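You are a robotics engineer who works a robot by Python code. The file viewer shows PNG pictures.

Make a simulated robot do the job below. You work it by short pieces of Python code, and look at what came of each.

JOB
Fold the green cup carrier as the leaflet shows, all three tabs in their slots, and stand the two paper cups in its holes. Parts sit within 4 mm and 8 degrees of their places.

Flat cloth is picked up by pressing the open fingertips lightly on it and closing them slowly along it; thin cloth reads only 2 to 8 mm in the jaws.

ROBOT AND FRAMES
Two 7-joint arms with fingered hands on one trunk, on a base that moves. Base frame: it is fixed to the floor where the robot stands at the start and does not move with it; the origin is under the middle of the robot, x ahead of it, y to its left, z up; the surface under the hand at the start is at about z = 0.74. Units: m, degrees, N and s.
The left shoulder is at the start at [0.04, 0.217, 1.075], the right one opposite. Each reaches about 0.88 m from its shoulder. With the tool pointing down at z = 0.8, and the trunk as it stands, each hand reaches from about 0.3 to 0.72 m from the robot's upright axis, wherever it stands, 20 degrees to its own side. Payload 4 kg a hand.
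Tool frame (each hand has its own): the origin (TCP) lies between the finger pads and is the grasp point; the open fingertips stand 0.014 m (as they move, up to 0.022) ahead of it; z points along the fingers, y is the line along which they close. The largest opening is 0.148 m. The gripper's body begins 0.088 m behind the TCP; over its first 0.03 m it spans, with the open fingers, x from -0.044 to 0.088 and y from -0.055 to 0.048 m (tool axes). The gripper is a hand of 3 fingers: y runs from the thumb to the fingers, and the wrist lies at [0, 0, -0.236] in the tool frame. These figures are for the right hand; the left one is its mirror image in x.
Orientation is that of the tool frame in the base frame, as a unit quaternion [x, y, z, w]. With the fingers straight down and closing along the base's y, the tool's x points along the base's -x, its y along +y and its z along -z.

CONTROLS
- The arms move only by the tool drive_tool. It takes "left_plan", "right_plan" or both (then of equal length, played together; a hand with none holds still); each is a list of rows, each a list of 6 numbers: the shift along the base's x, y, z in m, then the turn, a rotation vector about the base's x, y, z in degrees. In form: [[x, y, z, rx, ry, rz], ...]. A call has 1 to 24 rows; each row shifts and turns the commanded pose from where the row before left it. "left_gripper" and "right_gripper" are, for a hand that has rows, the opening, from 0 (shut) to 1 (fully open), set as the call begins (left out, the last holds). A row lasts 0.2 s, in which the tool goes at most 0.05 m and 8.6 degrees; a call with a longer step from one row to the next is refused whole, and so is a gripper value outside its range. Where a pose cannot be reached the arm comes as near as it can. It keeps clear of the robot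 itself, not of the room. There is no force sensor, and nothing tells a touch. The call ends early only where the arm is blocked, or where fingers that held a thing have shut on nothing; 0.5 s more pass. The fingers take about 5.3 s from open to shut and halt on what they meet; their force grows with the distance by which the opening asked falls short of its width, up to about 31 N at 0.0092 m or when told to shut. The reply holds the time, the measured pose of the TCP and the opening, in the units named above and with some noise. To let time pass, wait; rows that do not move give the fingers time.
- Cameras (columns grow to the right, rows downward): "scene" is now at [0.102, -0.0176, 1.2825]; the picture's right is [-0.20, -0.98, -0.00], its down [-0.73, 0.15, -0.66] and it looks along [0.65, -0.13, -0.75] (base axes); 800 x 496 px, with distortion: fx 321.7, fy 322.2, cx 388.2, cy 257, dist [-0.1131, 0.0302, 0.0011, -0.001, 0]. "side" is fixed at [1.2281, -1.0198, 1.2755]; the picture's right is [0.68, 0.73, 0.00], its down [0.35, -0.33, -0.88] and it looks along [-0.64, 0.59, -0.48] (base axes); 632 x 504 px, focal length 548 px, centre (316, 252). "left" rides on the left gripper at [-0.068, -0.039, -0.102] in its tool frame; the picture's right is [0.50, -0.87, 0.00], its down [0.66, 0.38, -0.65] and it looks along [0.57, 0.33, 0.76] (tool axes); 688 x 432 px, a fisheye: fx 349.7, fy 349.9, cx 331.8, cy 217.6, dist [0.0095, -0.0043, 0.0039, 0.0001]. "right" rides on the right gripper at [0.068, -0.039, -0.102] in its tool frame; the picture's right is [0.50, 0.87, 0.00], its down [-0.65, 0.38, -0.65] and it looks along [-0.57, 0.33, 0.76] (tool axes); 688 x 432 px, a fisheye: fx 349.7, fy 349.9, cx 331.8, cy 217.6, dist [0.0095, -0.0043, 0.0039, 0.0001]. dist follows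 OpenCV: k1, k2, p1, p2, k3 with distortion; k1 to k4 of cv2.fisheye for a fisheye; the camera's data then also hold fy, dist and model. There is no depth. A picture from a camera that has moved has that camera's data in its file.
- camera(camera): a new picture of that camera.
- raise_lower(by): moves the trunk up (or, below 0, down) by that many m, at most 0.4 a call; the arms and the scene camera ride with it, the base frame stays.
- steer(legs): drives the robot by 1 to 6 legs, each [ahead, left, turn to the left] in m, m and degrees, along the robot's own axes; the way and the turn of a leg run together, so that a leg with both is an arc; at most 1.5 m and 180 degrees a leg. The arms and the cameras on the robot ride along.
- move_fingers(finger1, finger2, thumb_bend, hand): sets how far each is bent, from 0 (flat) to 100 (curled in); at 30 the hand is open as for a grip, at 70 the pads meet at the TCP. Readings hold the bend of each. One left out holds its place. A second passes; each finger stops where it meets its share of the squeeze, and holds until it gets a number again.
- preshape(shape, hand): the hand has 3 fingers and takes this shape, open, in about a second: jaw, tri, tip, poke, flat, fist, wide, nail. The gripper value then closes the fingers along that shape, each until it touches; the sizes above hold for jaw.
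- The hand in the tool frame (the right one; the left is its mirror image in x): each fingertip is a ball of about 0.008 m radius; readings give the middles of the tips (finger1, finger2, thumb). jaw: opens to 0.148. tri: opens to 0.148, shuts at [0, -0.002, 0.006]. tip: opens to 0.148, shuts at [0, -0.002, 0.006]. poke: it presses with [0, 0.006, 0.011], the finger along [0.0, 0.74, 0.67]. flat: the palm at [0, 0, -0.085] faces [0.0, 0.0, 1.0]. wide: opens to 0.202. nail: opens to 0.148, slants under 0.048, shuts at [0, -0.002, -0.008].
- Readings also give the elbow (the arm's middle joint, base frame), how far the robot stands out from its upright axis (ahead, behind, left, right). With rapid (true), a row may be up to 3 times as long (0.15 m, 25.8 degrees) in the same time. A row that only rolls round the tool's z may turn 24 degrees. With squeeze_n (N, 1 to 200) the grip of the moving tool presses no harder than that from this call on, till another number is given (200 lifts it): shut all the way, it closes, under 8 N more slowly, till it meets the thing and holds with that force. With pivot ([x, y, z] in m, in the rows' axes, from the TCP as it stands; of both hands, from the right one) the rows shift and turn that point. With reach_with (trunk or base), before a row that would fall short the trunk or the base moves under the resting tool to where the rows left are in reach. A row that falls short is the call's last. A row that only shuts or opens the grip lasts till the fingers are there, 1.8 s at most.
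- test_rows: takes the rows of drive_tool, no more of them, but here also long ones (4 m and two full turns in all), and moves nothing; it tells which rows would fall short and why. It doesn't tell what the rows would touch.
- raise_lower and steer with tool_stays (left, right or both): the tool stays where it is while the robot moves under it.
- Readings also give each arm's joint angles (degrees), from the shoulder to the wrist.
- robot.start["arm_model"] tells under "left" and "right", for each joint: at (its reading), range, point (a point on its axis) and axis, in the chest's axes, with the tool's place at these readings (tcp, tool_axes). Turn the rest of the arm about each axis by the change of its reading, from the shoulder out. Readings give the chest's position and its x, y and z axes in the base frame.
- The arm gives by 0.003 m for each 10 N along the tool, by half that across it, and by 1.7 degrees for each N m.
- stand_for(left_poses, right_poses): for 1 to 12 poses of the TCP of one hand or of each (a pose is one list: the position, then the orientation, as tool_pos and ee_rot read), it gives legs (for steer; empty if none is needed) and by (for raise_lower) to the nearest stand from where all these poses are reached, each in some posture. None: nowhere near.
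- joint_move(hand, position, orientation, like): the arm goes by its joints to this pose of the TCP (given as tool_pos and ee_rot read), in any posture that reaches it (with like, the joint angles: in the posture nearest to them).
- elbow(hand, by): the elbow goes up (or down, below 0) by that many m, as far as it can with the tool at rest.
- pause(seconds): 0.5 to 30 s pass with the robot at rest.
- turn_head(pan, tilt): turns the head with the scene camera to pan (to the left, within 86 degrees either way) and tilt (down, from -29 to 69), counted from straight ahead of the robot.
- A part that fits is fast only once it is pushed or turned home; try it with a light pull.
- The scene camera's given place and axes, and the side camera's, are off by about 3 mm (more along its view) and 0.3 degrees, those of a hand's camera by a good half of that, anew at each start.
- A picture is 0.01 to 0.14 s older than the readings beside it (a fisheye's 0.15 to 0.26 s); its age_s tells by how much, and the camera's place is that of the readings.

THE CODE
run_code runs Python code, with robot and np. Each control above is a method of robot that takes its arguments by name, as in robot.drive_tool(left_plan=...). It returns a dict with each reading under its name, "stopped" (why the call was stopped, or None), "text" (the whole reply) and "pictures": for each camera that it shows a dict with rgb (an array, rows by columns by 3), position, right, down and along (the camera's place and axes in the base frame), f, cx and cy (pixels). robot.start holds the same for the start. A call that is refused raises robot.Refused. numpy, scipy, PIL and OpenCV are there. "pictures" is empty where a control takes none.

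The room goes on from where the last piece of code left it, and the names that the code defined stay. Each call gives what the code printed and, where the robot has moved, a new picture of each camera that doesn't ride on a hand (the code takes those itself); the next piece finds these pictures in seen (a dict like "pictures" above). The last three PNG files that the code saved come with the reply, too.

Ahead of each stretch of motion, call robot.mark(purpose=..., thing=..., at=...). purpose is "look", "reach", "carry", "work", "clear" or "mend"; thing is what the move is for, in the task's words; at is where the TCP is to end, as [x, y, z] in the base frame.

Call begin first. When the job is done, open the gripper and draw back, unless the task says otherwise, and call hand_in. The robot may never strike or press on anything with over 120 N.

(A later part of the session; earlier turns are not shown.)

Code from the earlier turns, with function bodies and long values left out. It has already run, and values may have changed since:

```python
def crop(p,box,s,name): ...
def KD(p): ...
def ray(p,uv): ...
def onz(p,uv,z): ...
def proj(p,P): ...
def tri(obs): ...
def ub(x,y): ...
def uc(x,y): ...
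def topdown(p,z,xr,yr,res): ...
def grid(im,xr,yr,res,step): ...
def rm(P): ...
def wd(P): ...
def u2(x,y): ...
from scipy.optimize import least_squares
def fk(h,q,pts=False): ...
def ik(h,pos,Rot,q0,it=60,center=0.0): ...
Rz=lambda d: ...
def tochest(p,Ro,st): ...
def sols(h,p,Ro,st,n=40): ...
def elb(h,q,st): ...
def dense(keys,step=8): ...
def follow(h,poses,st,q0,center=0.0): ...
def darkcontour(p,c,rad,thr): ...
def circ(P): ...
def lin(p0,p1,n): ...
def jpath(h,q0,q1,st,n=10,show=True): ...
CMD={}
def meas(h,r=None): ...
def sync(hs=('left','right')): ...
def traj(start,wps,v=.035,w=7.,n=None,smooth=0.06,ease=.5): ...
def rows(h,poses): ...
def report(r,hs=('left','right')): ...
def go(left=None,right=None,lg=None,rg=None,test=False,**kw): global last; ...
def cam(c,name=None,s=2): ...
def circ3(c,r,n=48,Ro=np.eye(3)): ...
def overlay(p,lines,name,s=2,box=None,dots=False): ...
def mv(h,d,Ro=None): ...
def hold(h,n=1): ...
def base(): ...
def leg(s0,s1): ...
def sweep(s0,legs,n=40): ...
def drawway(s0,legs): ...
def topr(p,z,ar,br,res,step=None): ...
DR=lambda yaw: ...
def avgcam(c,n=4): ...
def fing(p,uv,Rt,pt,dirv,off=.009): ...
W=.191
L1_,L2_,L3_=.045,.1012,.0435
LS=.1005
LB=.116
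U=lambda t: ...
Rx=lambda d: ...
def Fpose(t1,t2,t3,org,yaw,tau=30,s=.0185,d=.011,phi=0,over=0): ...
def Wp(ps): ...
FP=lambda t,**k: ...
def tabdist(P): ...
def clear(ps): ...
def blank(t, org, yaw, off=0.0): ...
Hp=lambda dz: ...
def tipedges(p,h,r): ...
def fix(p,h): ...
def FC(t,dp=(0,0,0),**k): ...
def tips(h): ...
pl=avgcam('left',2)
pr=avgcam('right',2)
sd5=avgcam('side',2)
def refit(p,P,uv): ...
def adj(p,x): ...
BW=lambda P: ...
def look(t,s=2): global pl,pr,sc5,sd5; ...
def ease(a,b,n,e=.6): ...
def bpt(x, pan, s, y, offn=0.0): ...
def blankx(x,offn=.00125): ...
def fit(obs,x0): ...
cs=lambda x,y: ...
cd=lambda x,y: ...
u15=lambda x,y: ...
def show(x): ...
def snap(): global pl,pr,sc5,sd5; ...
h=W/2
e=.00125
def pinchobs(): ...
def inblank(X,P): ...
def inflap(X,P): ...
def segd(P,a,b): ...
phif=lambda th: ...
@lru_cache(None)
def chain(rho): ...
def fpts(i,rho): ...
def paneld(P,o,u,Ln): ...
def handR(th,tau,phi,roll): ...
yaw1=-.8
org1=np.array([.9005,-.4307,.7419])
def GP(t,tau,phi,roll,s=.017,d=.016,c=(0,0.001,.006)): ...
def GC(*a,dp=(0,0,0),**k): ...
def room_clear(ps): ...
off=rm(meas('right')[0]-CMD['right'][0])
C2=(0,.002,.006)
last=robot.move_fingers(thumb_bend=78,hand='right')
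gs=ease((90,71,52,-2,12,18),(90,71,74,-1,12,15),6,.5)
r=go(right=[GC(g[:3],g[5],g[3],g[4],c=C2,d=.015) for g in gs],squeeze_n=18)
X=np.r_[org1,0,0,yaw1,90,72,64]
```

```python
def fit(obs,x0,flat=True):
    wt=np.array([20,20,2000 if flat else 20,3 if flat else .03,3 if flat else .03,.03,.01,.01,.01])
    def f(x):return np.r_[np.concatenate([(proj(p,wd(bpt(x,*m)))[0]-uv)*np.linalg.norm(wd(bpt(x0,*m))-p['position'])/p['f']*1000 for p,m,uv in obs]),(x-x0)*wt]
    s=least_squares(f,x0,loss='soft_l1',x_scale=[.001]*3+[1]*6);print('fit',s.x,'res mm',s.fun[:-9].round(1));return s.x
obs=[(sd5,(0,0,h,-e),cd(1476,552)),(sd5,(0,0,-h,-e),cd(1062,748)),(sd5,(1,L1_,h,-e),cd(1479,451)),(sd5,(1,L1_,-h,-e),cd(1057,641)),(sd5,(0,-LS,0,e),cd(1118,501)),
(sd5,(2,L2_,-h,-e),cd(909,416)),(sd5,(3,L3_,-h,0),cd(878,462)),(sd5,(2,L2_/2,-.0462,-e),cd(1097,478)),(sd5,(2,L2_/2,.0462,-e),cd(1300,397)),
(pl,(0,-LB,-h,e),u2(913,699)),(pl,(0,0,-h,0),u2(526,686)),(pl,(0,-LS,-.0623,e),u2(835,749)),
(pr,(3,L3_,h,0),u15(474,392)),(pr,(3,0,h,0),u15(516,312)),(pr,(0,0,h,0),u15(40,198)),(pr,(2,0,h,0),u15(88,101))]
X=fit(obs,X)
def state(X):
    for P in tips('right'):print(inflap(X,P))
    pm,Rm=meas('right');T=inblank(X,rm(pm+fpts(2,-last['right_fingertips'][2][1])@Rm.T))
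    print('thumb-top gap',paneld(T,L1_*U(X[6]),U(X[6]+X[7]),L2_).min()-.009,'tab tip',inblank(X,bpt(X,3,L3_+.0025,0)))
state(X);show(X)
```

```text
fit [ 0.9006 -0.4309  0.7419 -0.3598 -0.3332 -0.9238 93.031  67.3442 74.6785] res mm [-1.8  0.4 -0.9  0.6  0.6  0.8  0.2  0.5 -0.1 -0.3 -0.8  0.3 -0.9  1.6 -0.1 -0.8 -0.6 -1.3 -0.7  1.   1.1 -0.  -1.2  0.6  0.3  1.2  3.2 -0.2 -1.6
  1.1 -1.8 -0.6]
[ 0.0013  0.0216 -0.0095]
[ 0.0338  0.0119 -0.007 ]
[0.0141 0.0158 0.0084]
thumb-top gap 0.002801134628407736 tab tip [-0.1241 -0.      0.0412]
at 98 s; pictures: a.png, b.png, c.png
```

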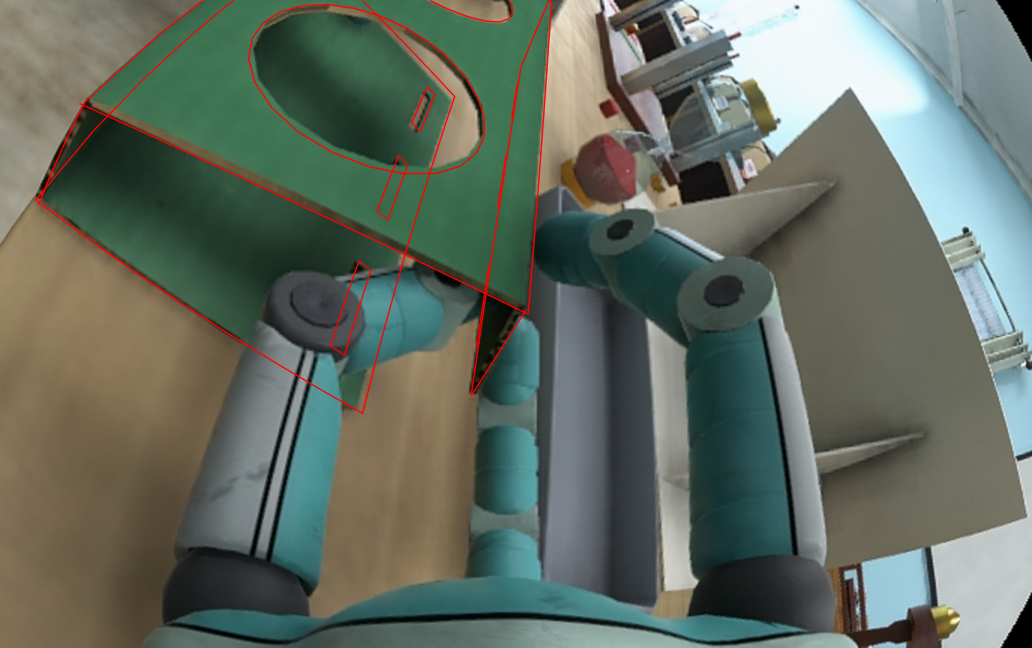

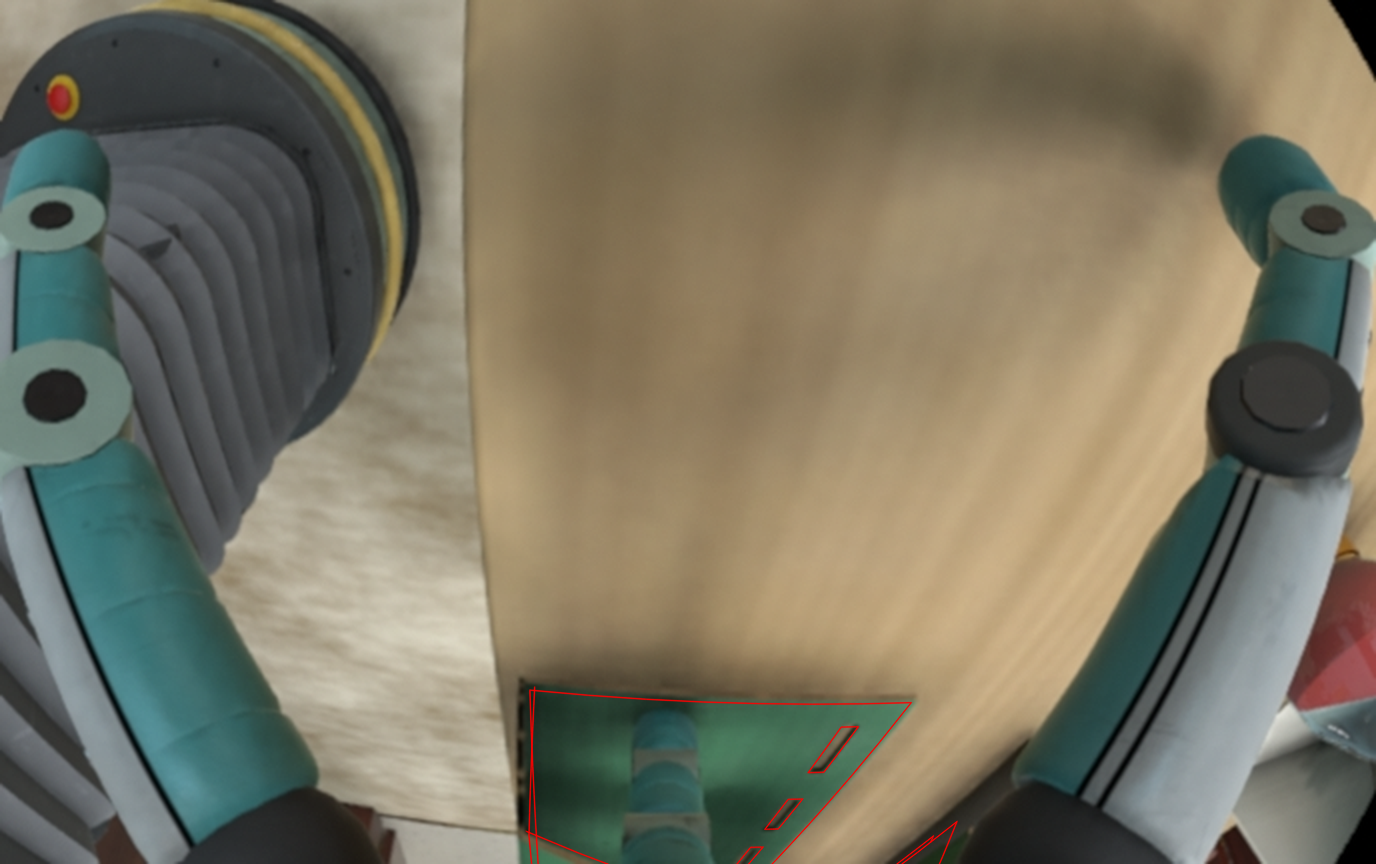

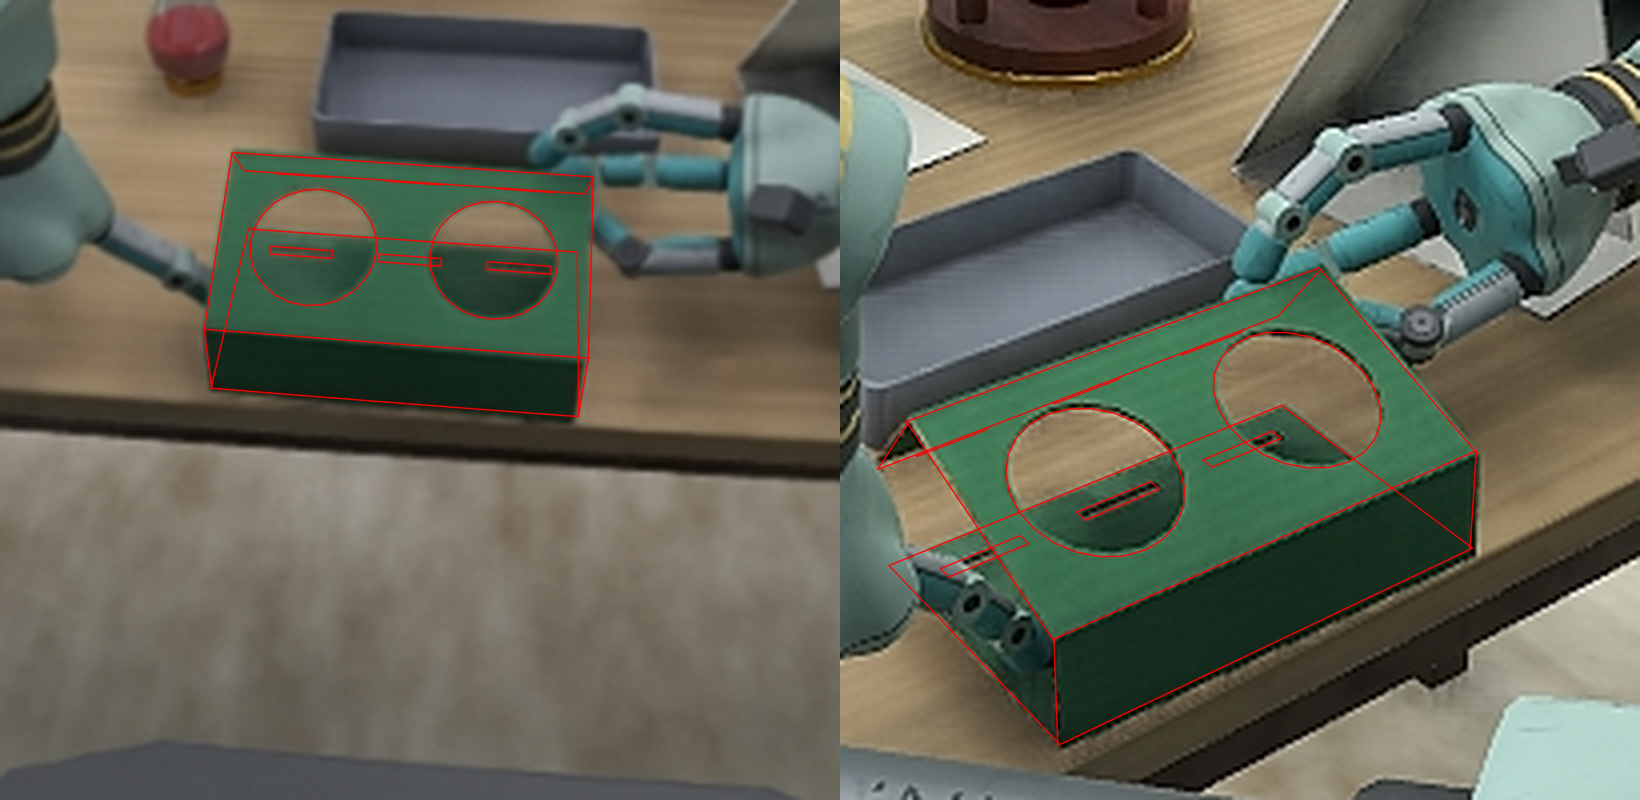

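```python
def TP(t,tau,phi,roll,s,d,n=.008,c=(-.0004,-.005,.0043)):
    th=sum(t);p=L1_*U(t[0])+L2_*U(t[0]+t[1])+s*U(th)+n*U(th+90)+np.array([0,W/2-d,0]);Ro=Rz(yaw1)@handR(th,tau,phi,roll)
    return org1+Rz(yaw1)@p-Ro@np.array(c),Ro
def TC(g,**k):
    p,Ro=TP(g[:3],*g[3:],**k);return Wp((p-off,Ro))
off=rm(meas('right')[0]-CMD['right'][0])
g0=(93,67.7,74.5,15,-1,12,.0141,.0158);g1=(91,68,101,10,2,13,.0165,.0125)
print(room_clear(TP(g1[:3],*g1[3:])),np.array(rows('right',[TC(g0)])))
r=go(right=[TC(g) for g in ease(g0,g1,8,.6)]);print(r['right_fingertips'])
X=np.r_[org1,0,0,yaw1,g1[:3]];state(X)
snap();show(X)
```

```text
{'wrist': 58, 'palm': 35, 'cam': 123, 'k1': 26, 'k2': 36, 'strut': 28, 'cup': 13} [[-0.0005 -0.0001  0.0007 -0.0296 -0.1978 -0.    ]]
t 100.4 stopped: None
right room [ 0.8058 -0.3421  0.8054] err mm [-0.4 -2.2  0. ] deg [-0.2  0.4  0.3] w 0.0066 [64.0, 63.0, 73.0] q [82.7, 28.3, -126.7, 62.9, 12.1, 66.5, 123.5]
[[0.0165, 0.01, 0.006], [-0.0172, 0.0143, 0.0048], [0.0001, -0.0042, 0.0039]]
[ 0.0048  0.0161 -0.0111]
[ 0.038   0.0093 -0.0079]
[0.0173 0.0124 0.0064]
thumb-top gap -0.0019154248994673996 tab tip [-0.1033  0.      0.036 ]
at 100 s; pictures: scene, side, a.png, b.png, c.png
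```

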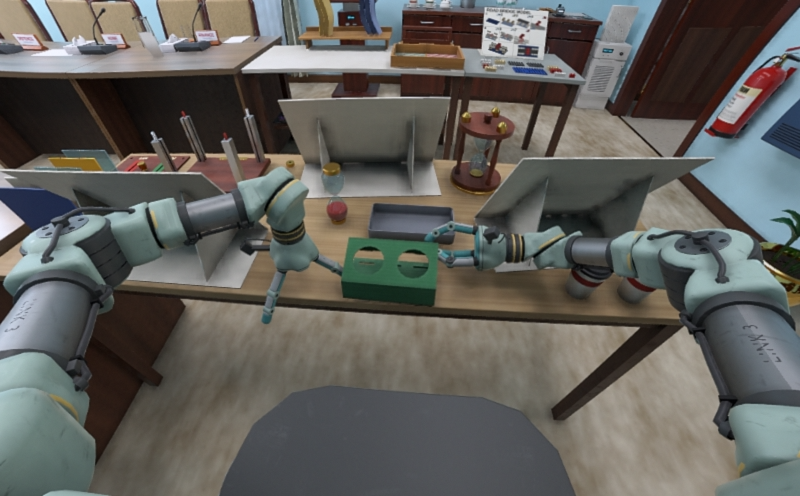

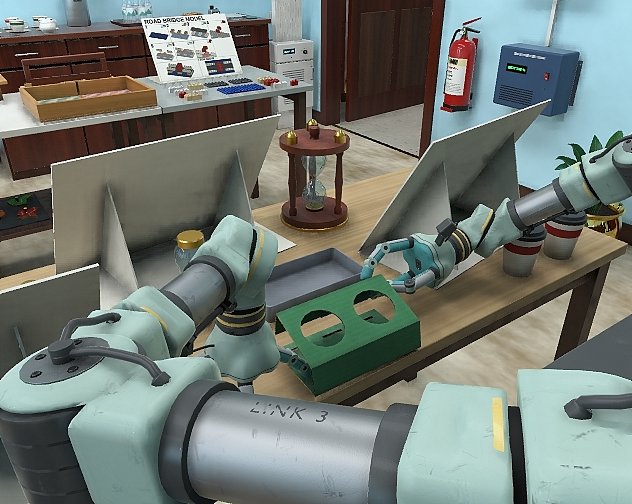

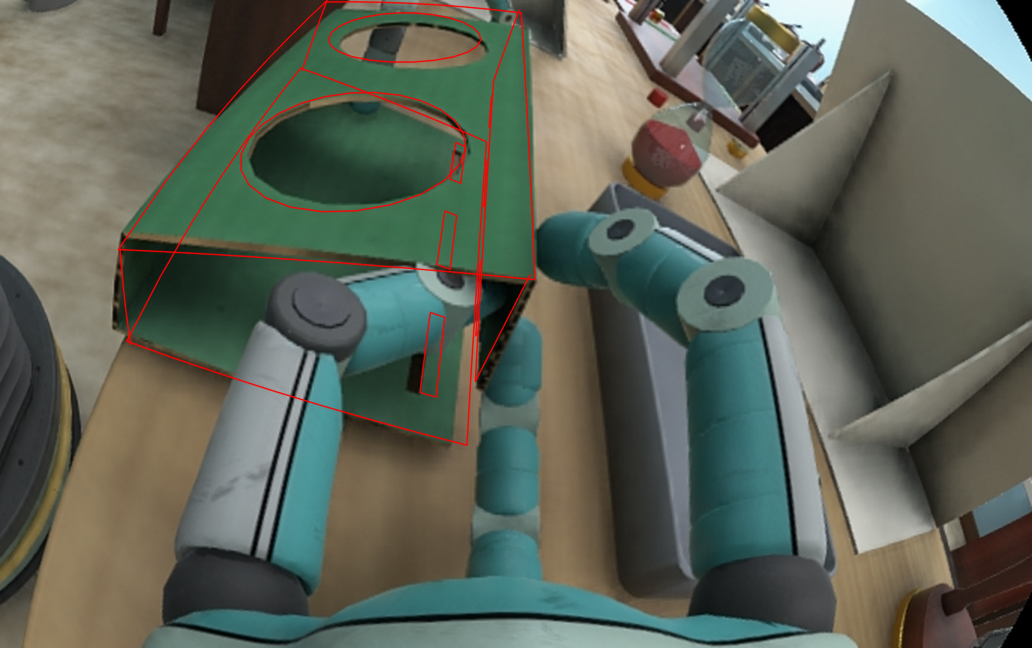

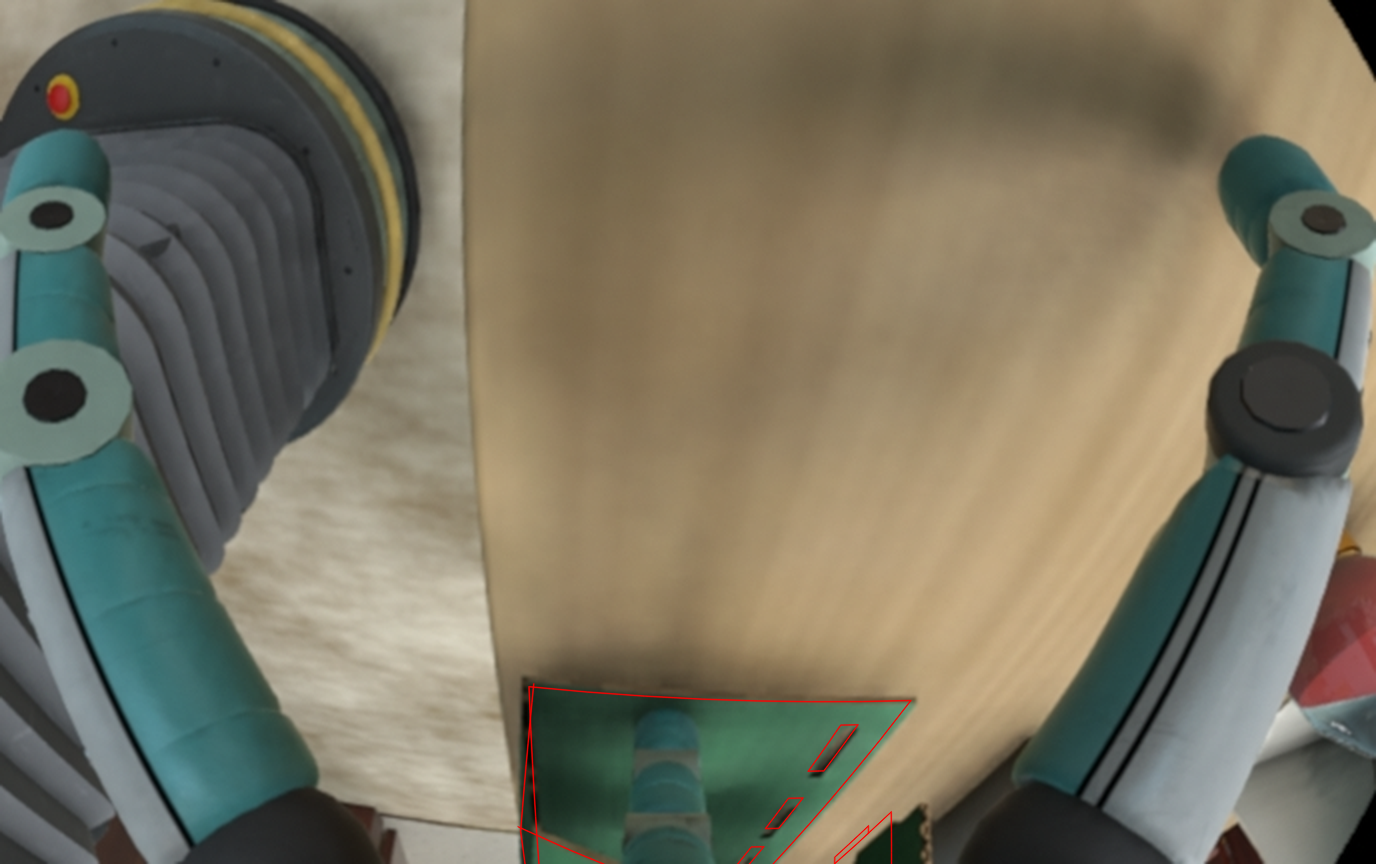

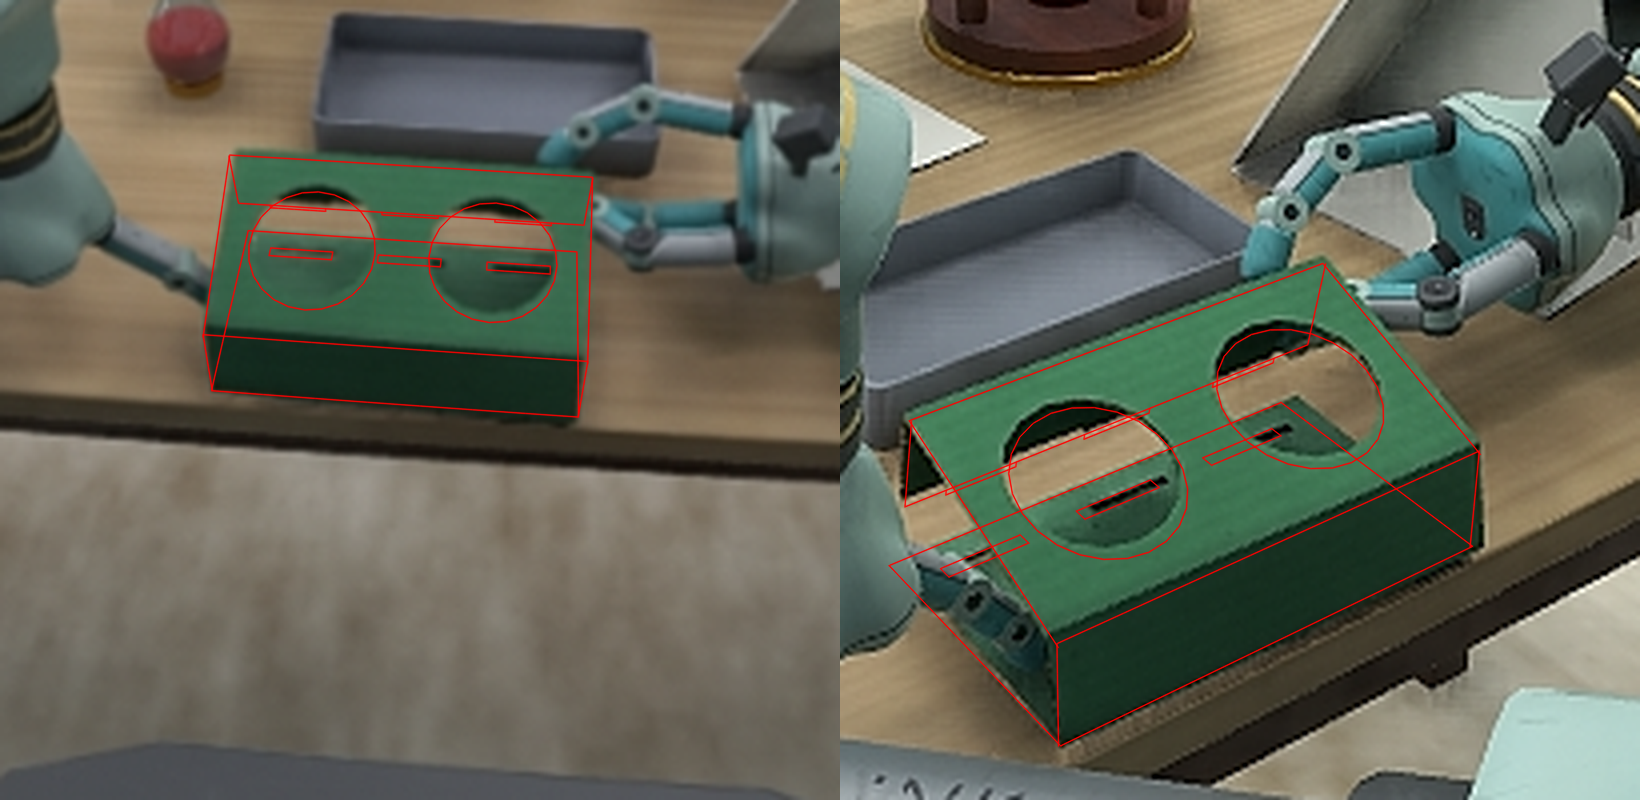

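```python
obs=[(sd5,(0,0,h,-e),cd(1483,546)),(sd5,(0,0,-h,-e),cd(1062,746)),(sd5,(1,L1_,h,-e),cd(1479,441)),(sd5,(1,L1_,-h,-e),cd(1050,634)),(sd5,(0,-LS,0,e),cd(1126,494)),(sd5,(0,-LB,h,e),cd(1294,395)),
(sd5,(2,L2_,-h,-e),cd(903,413)),(sd5,(2,L2_,h,-e),cd(1326,256)),(sd5,(3,L3_,-h,0),cd(901,499)),(sd5,(2,L2_/2,-.0462,-e),cd(1092,473)),(sd5,(2,L2_/2,.0462,-e),cd(1299,389)),
(pl,(0,-LB,-h,e),u2(914,700)),(pl,(0,0,-h,0),u2(527,686)),(pl,(0,-LS,-.0623,e),u2(833,751)),(pl,(3,L3_,-h,0),u2(924,806)),
(pr,(3,L3_,h,0),u15(481,388)),(pr,(3,0,h,0),u15(532,282)),(pr,(0,0,h,0),u15(116,328)),(pr,(2,0,h,0),u15(125,238)),(pr,(0,-LB,h,e),u15(453,441))]
X=fit(obs,X,False);state(X);show(X);print(tips('left')[1],inblank(X,tips('left')[1]))
```

```text
fit [ 0.9023 -0.431   0.7448  0.9813 -0.6578 -2.4307 96.4927 64.2823 98.8561] res mm [-1.   0.8 -1.3  0.3  1.2  1.4 -0.4  0.7 -0.1  0.5 -0.2  1.5  0.  -0.3 -1.  -0.1 -0.8  0.1  0.1 -1.1 -0.3 -0.9 -1.6  1.6  1.3  0.1 -1.4  1.1 -3.7
 -0.8  0.9  0.5  2.4 -0.1 -0.9  0.5 -2.2 -1.8  1.5  1.7]
[ 0.0043  0.0177 -0.0089]
[ 0.0376  0.0115 -0.0061]
[0.0169 0.0138 0.0084]
thumb-top gap -0.0015608833253071023 tab tip [-0.1089  0.      0.0328]
[ 0.8564 -0.5093  0.7474] [-0.0425 -0.0801  0.0044]
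at 100 s; pictures: a.png, b.png, c.png
```

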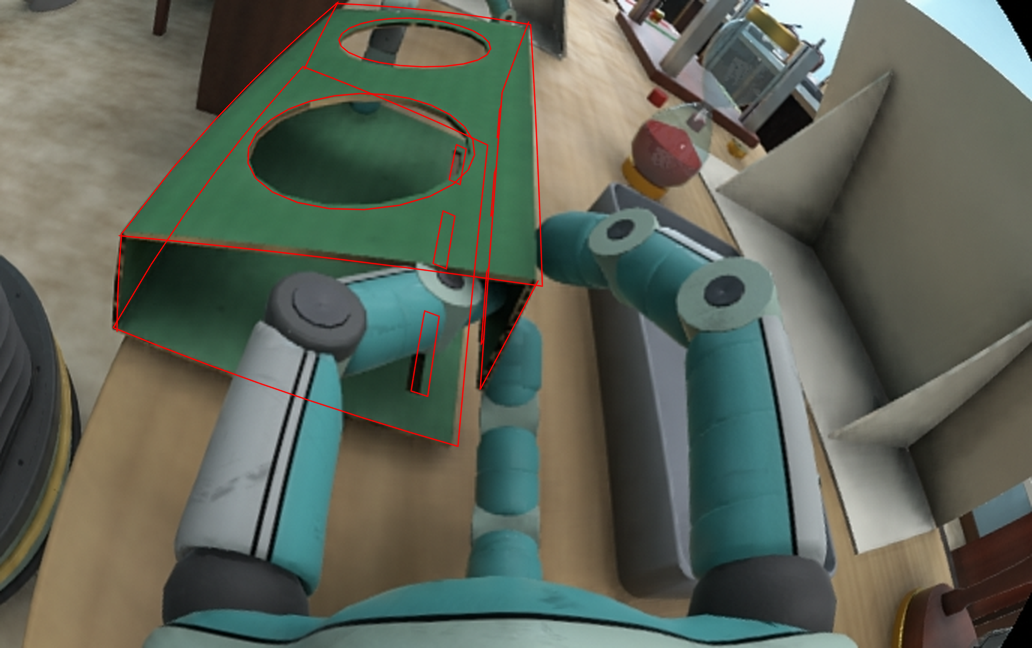

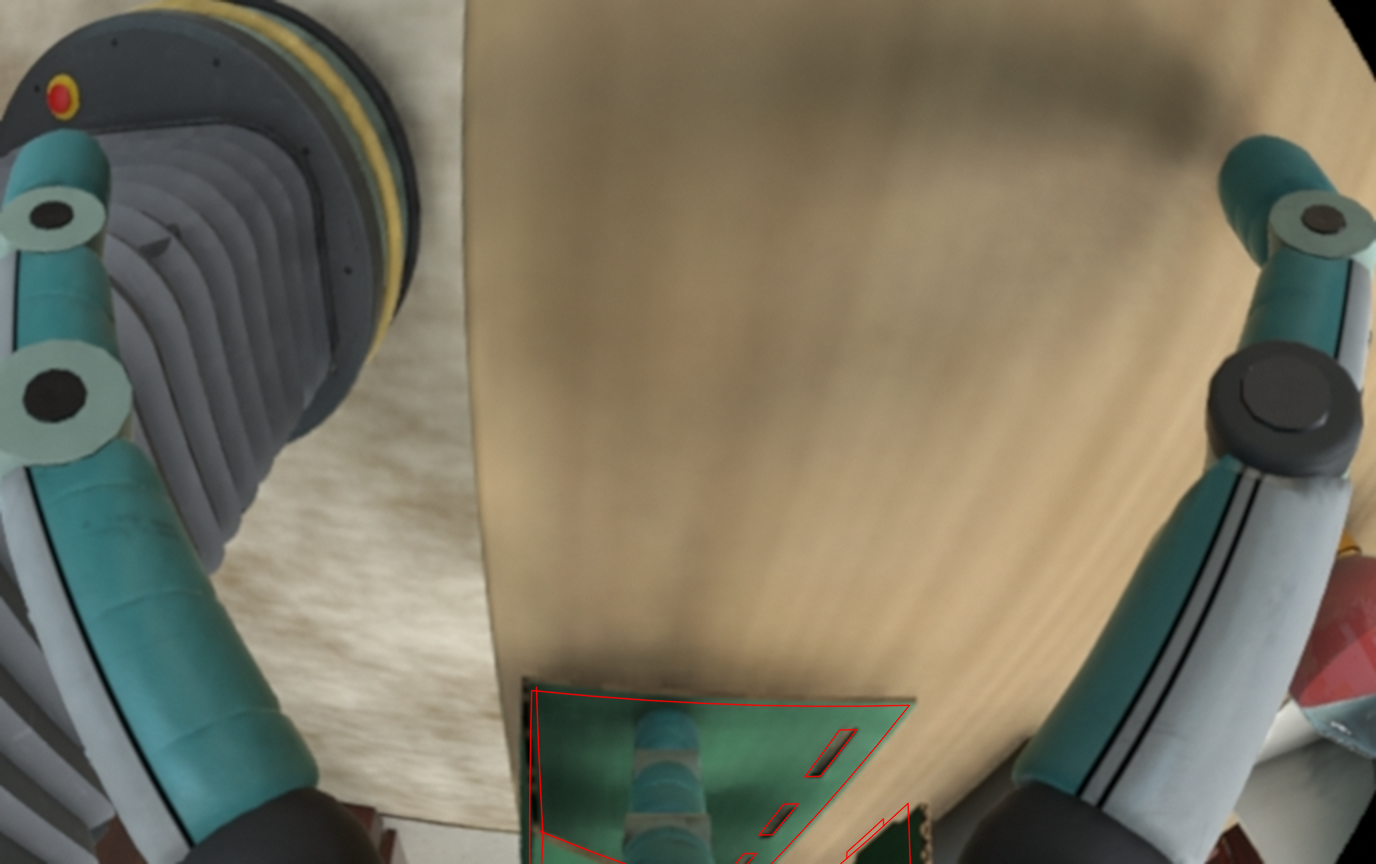

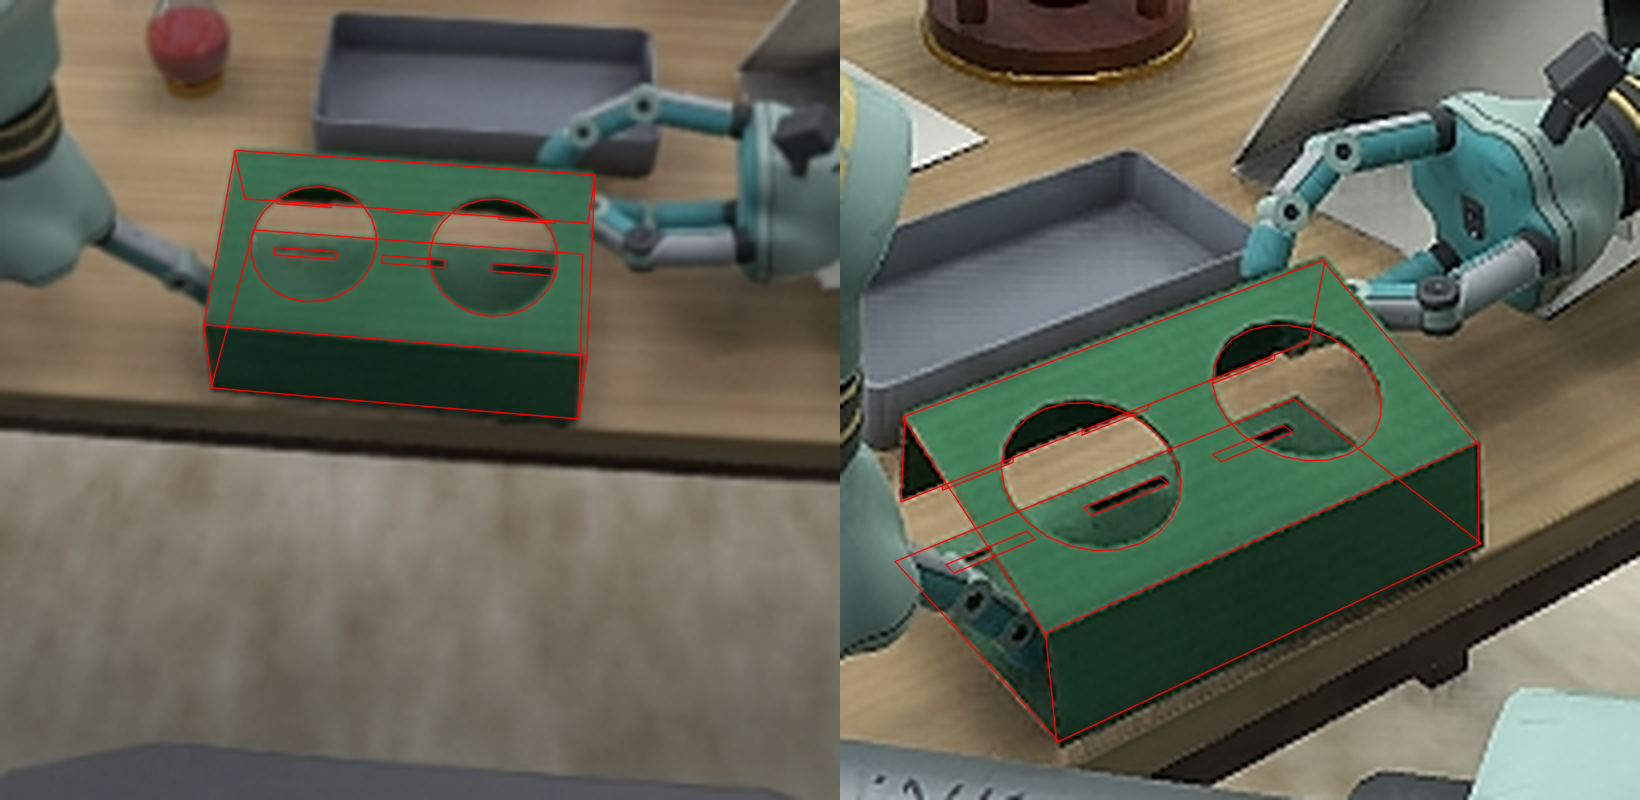

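```python
yaw1=-2.0;org1=np.array([.902,-.431,.7419])
off=rm(meas('right')[0]-CMD['right'][0])
g2=(92,77,92,17,2,3,.0175,.0138)
print(room_clear(TP(g2[:3],*g2[3:])))
robot.mark(purpose='work',thing='guide the three tabs into their slots',at=TC((90,90,90,26,3,2,.0175,.0125))[0].tolist())
r=go(right=traj(CMD['right'],[TC(g2)],n=6));print(r['right_fingertips'])
last=robot.move_fingers(finger1=68,finger2=68,thumb_bend=71,hand='right');print(last['right_fingertips'],last['right_bend'])
X=np.r_[org1,0,0,yaw1,g2[:3]];state(X)
snap();show(X)
```

```text
{'wrist': 70, 'palm': 27, 'cam': 119, 'k1': 19, 'k2': 23, 'strut': 37, 'cup': 22}
t 102.2 stopped: None
right room [ 0.8057 -0.34    0.7905] err mm [ 0.6 -0.6  0.7] deg [-0.1  0.  -0.1] w 0.0071 [63.0, 63.0, 73.0] q [85.1, 29.8, -127.3, 68.6, 11.9, 54.8, 120.4]
[[0.0185, 0.01, 0.0055], [-0.0167, 0.012, 0.0066], [0.0002, -0.0024, 0.0032]]
[[0.0123, 0.0084, 0.0064], [-0.0096, 0.0115, 0.0086], [0.0006, -0.0055, 0.0038]] [66.0, 65.0, 71.0]
[ 0.0052  0.0159 -0.0052]
[ 0.0269  0.0115 -0.0073]
[0.0151 0.0108 0.0094]
thumb-top gap 0.0011325419694099108 tab tip [-0.1081  0.      0.0188]
at 104 s; pictures: scene, side, a.png, b.png, c.png
```

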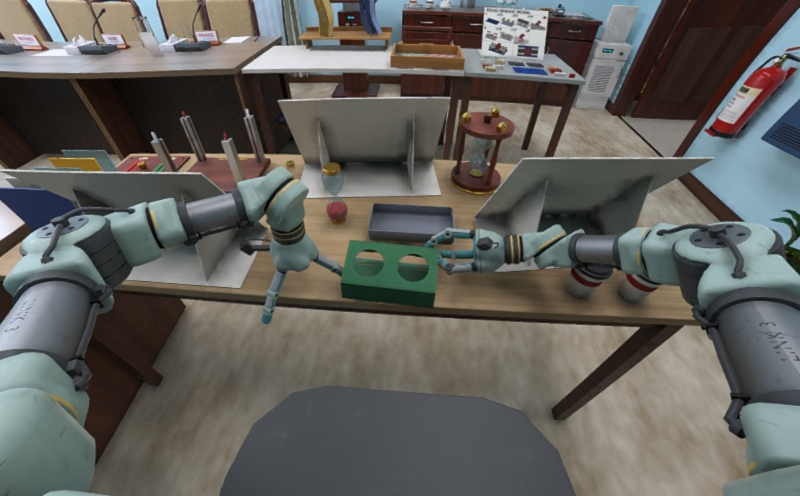

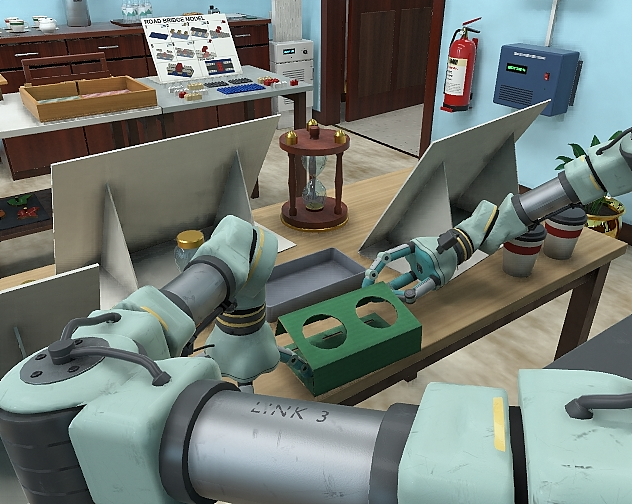

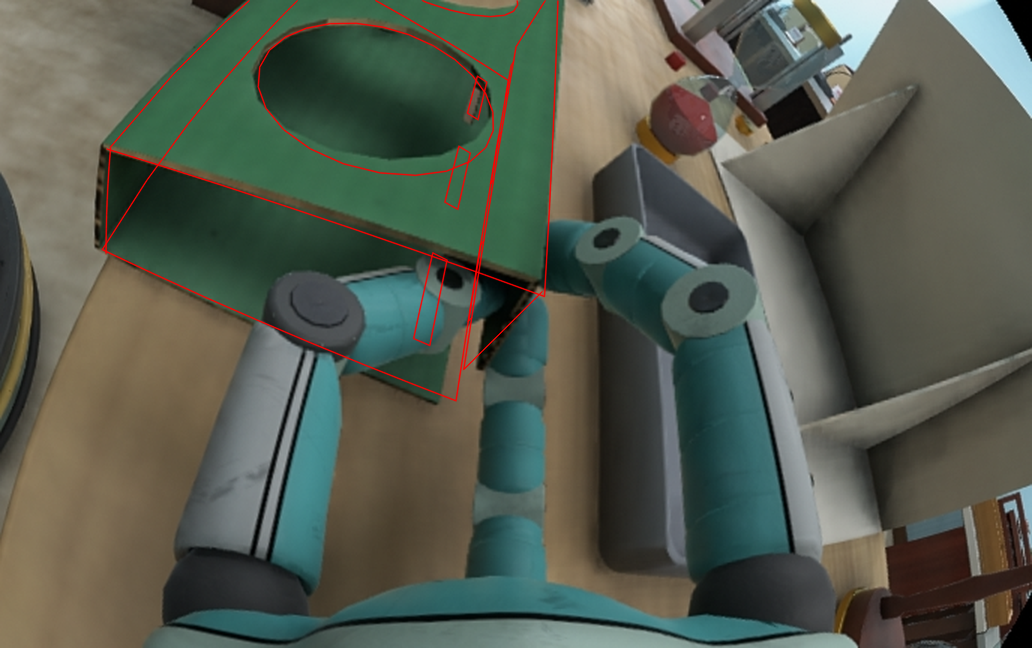

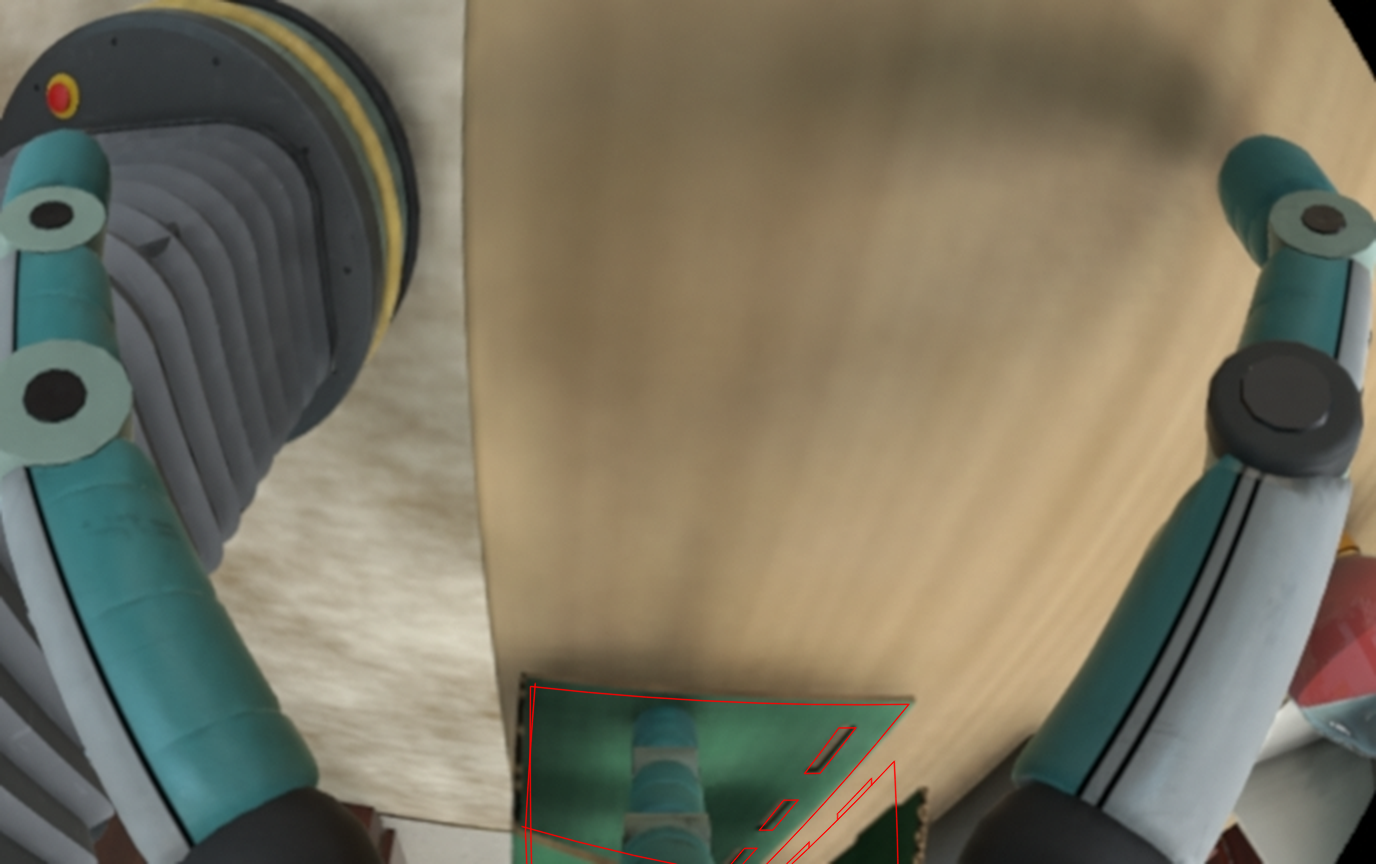

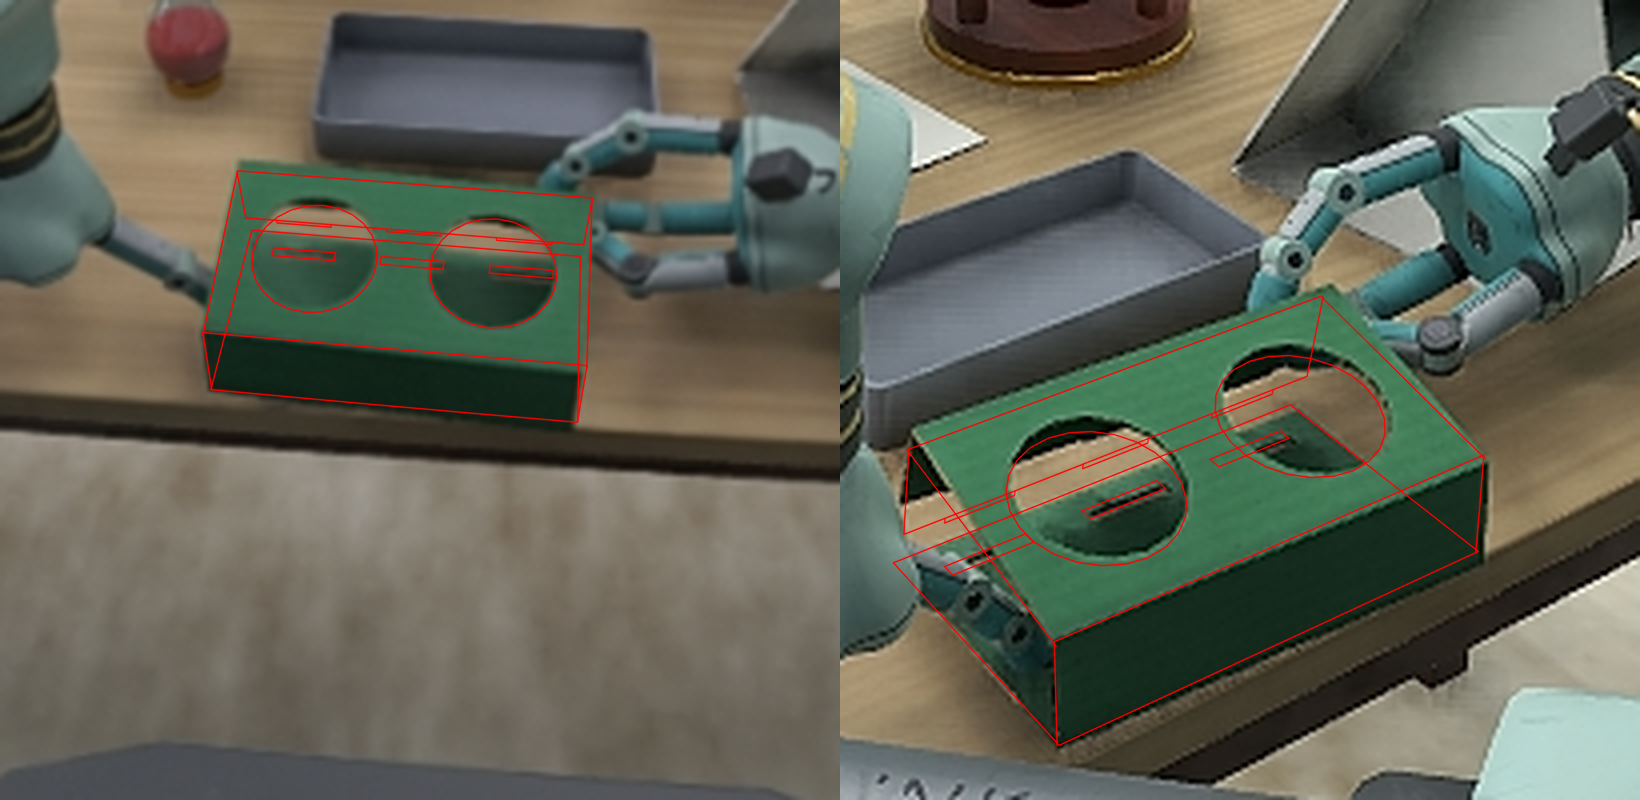

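```python
obs=[(sd5,(0,0,h,-e),cd(1483,561)),(sd5,(0,0,-h,-e),cd(1062,746)),(sd5,(1,L1_,h,-e),cd(1487,459)),(sd5,(1,L1_,-h,-e),cd(1055,637)),(sd5,(0,-LS,0,e),cd(1128,503)),
(sd5,(2,L2_,-h,-e),cd(911,428)),(sd5,(2,L2_,h,-e),cd(1330,286)),(sd5,(3,L3_,-h,0),cd(901,507)),(sd5,(2,L2_/2,-.0462,-e),cd(1097,485)),(sd5,(2,L2_/2,.0462,-e),cd(1304,408)),
(pl,(0,-LB,-h,e),u2(913,701)),(pl,(0,0,-h,0),u2(525,683)),(pl,(0,-LS,-.0623,e),u2(832,751)),(pl,(3,L3_,-h,0),u2(921,789)),(pl,(1,L1_,-h,0),u2(517,826)),
(pr,(3,L3_,h,0),u15(481,369)),(pr,(3,0,h,0),u15(537,283)),(pr,(0,0,h,0),u15(98,248)),(pr,(2,0,h,0),u15(104,148)),(pr,(0,-LB,h,e),u15(438,401))]
X=fit(obs,X,False);state(X);show(X);print(tips('left')[1],inblank(X,tips('left')[1]))
```

```text
fit [ 0.9034 -0.4321  0.742  -0.9449 -1.0643 -2.7556 92.253  72.6155 88.2591] res mm [-1.3  1.2 -2.   0.7  1.2  1.7  0.2  1.1 -0.8  0.5 -0.3 -0.  -0.2 -0.2 -1.6  0.   0.7 -0.6  0.4 -0.4 -1.9  0.8  1.3  0.7 -2.  -0.3 -1.6 -1.   1.6
  2.7  0.6  0.3  2.3  0.4 -0.5 -0.1 -0.9 -0.7  1.4  0.4]
[ 0.0104  0.0173 -0.006 ]
[ 0.0321  0.0126 -0.0055]
[0.0184 0.0118 0.0096]
thumb-top gap 0.0034774328718846052 tab tip [-0.1128 -0.      0.0274]
[ 0.8561 -0.5101  0.7474] [-0.0433 -0.0802  0.0049]
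at 104 s; pictures: a.png, b.png, c.png
```

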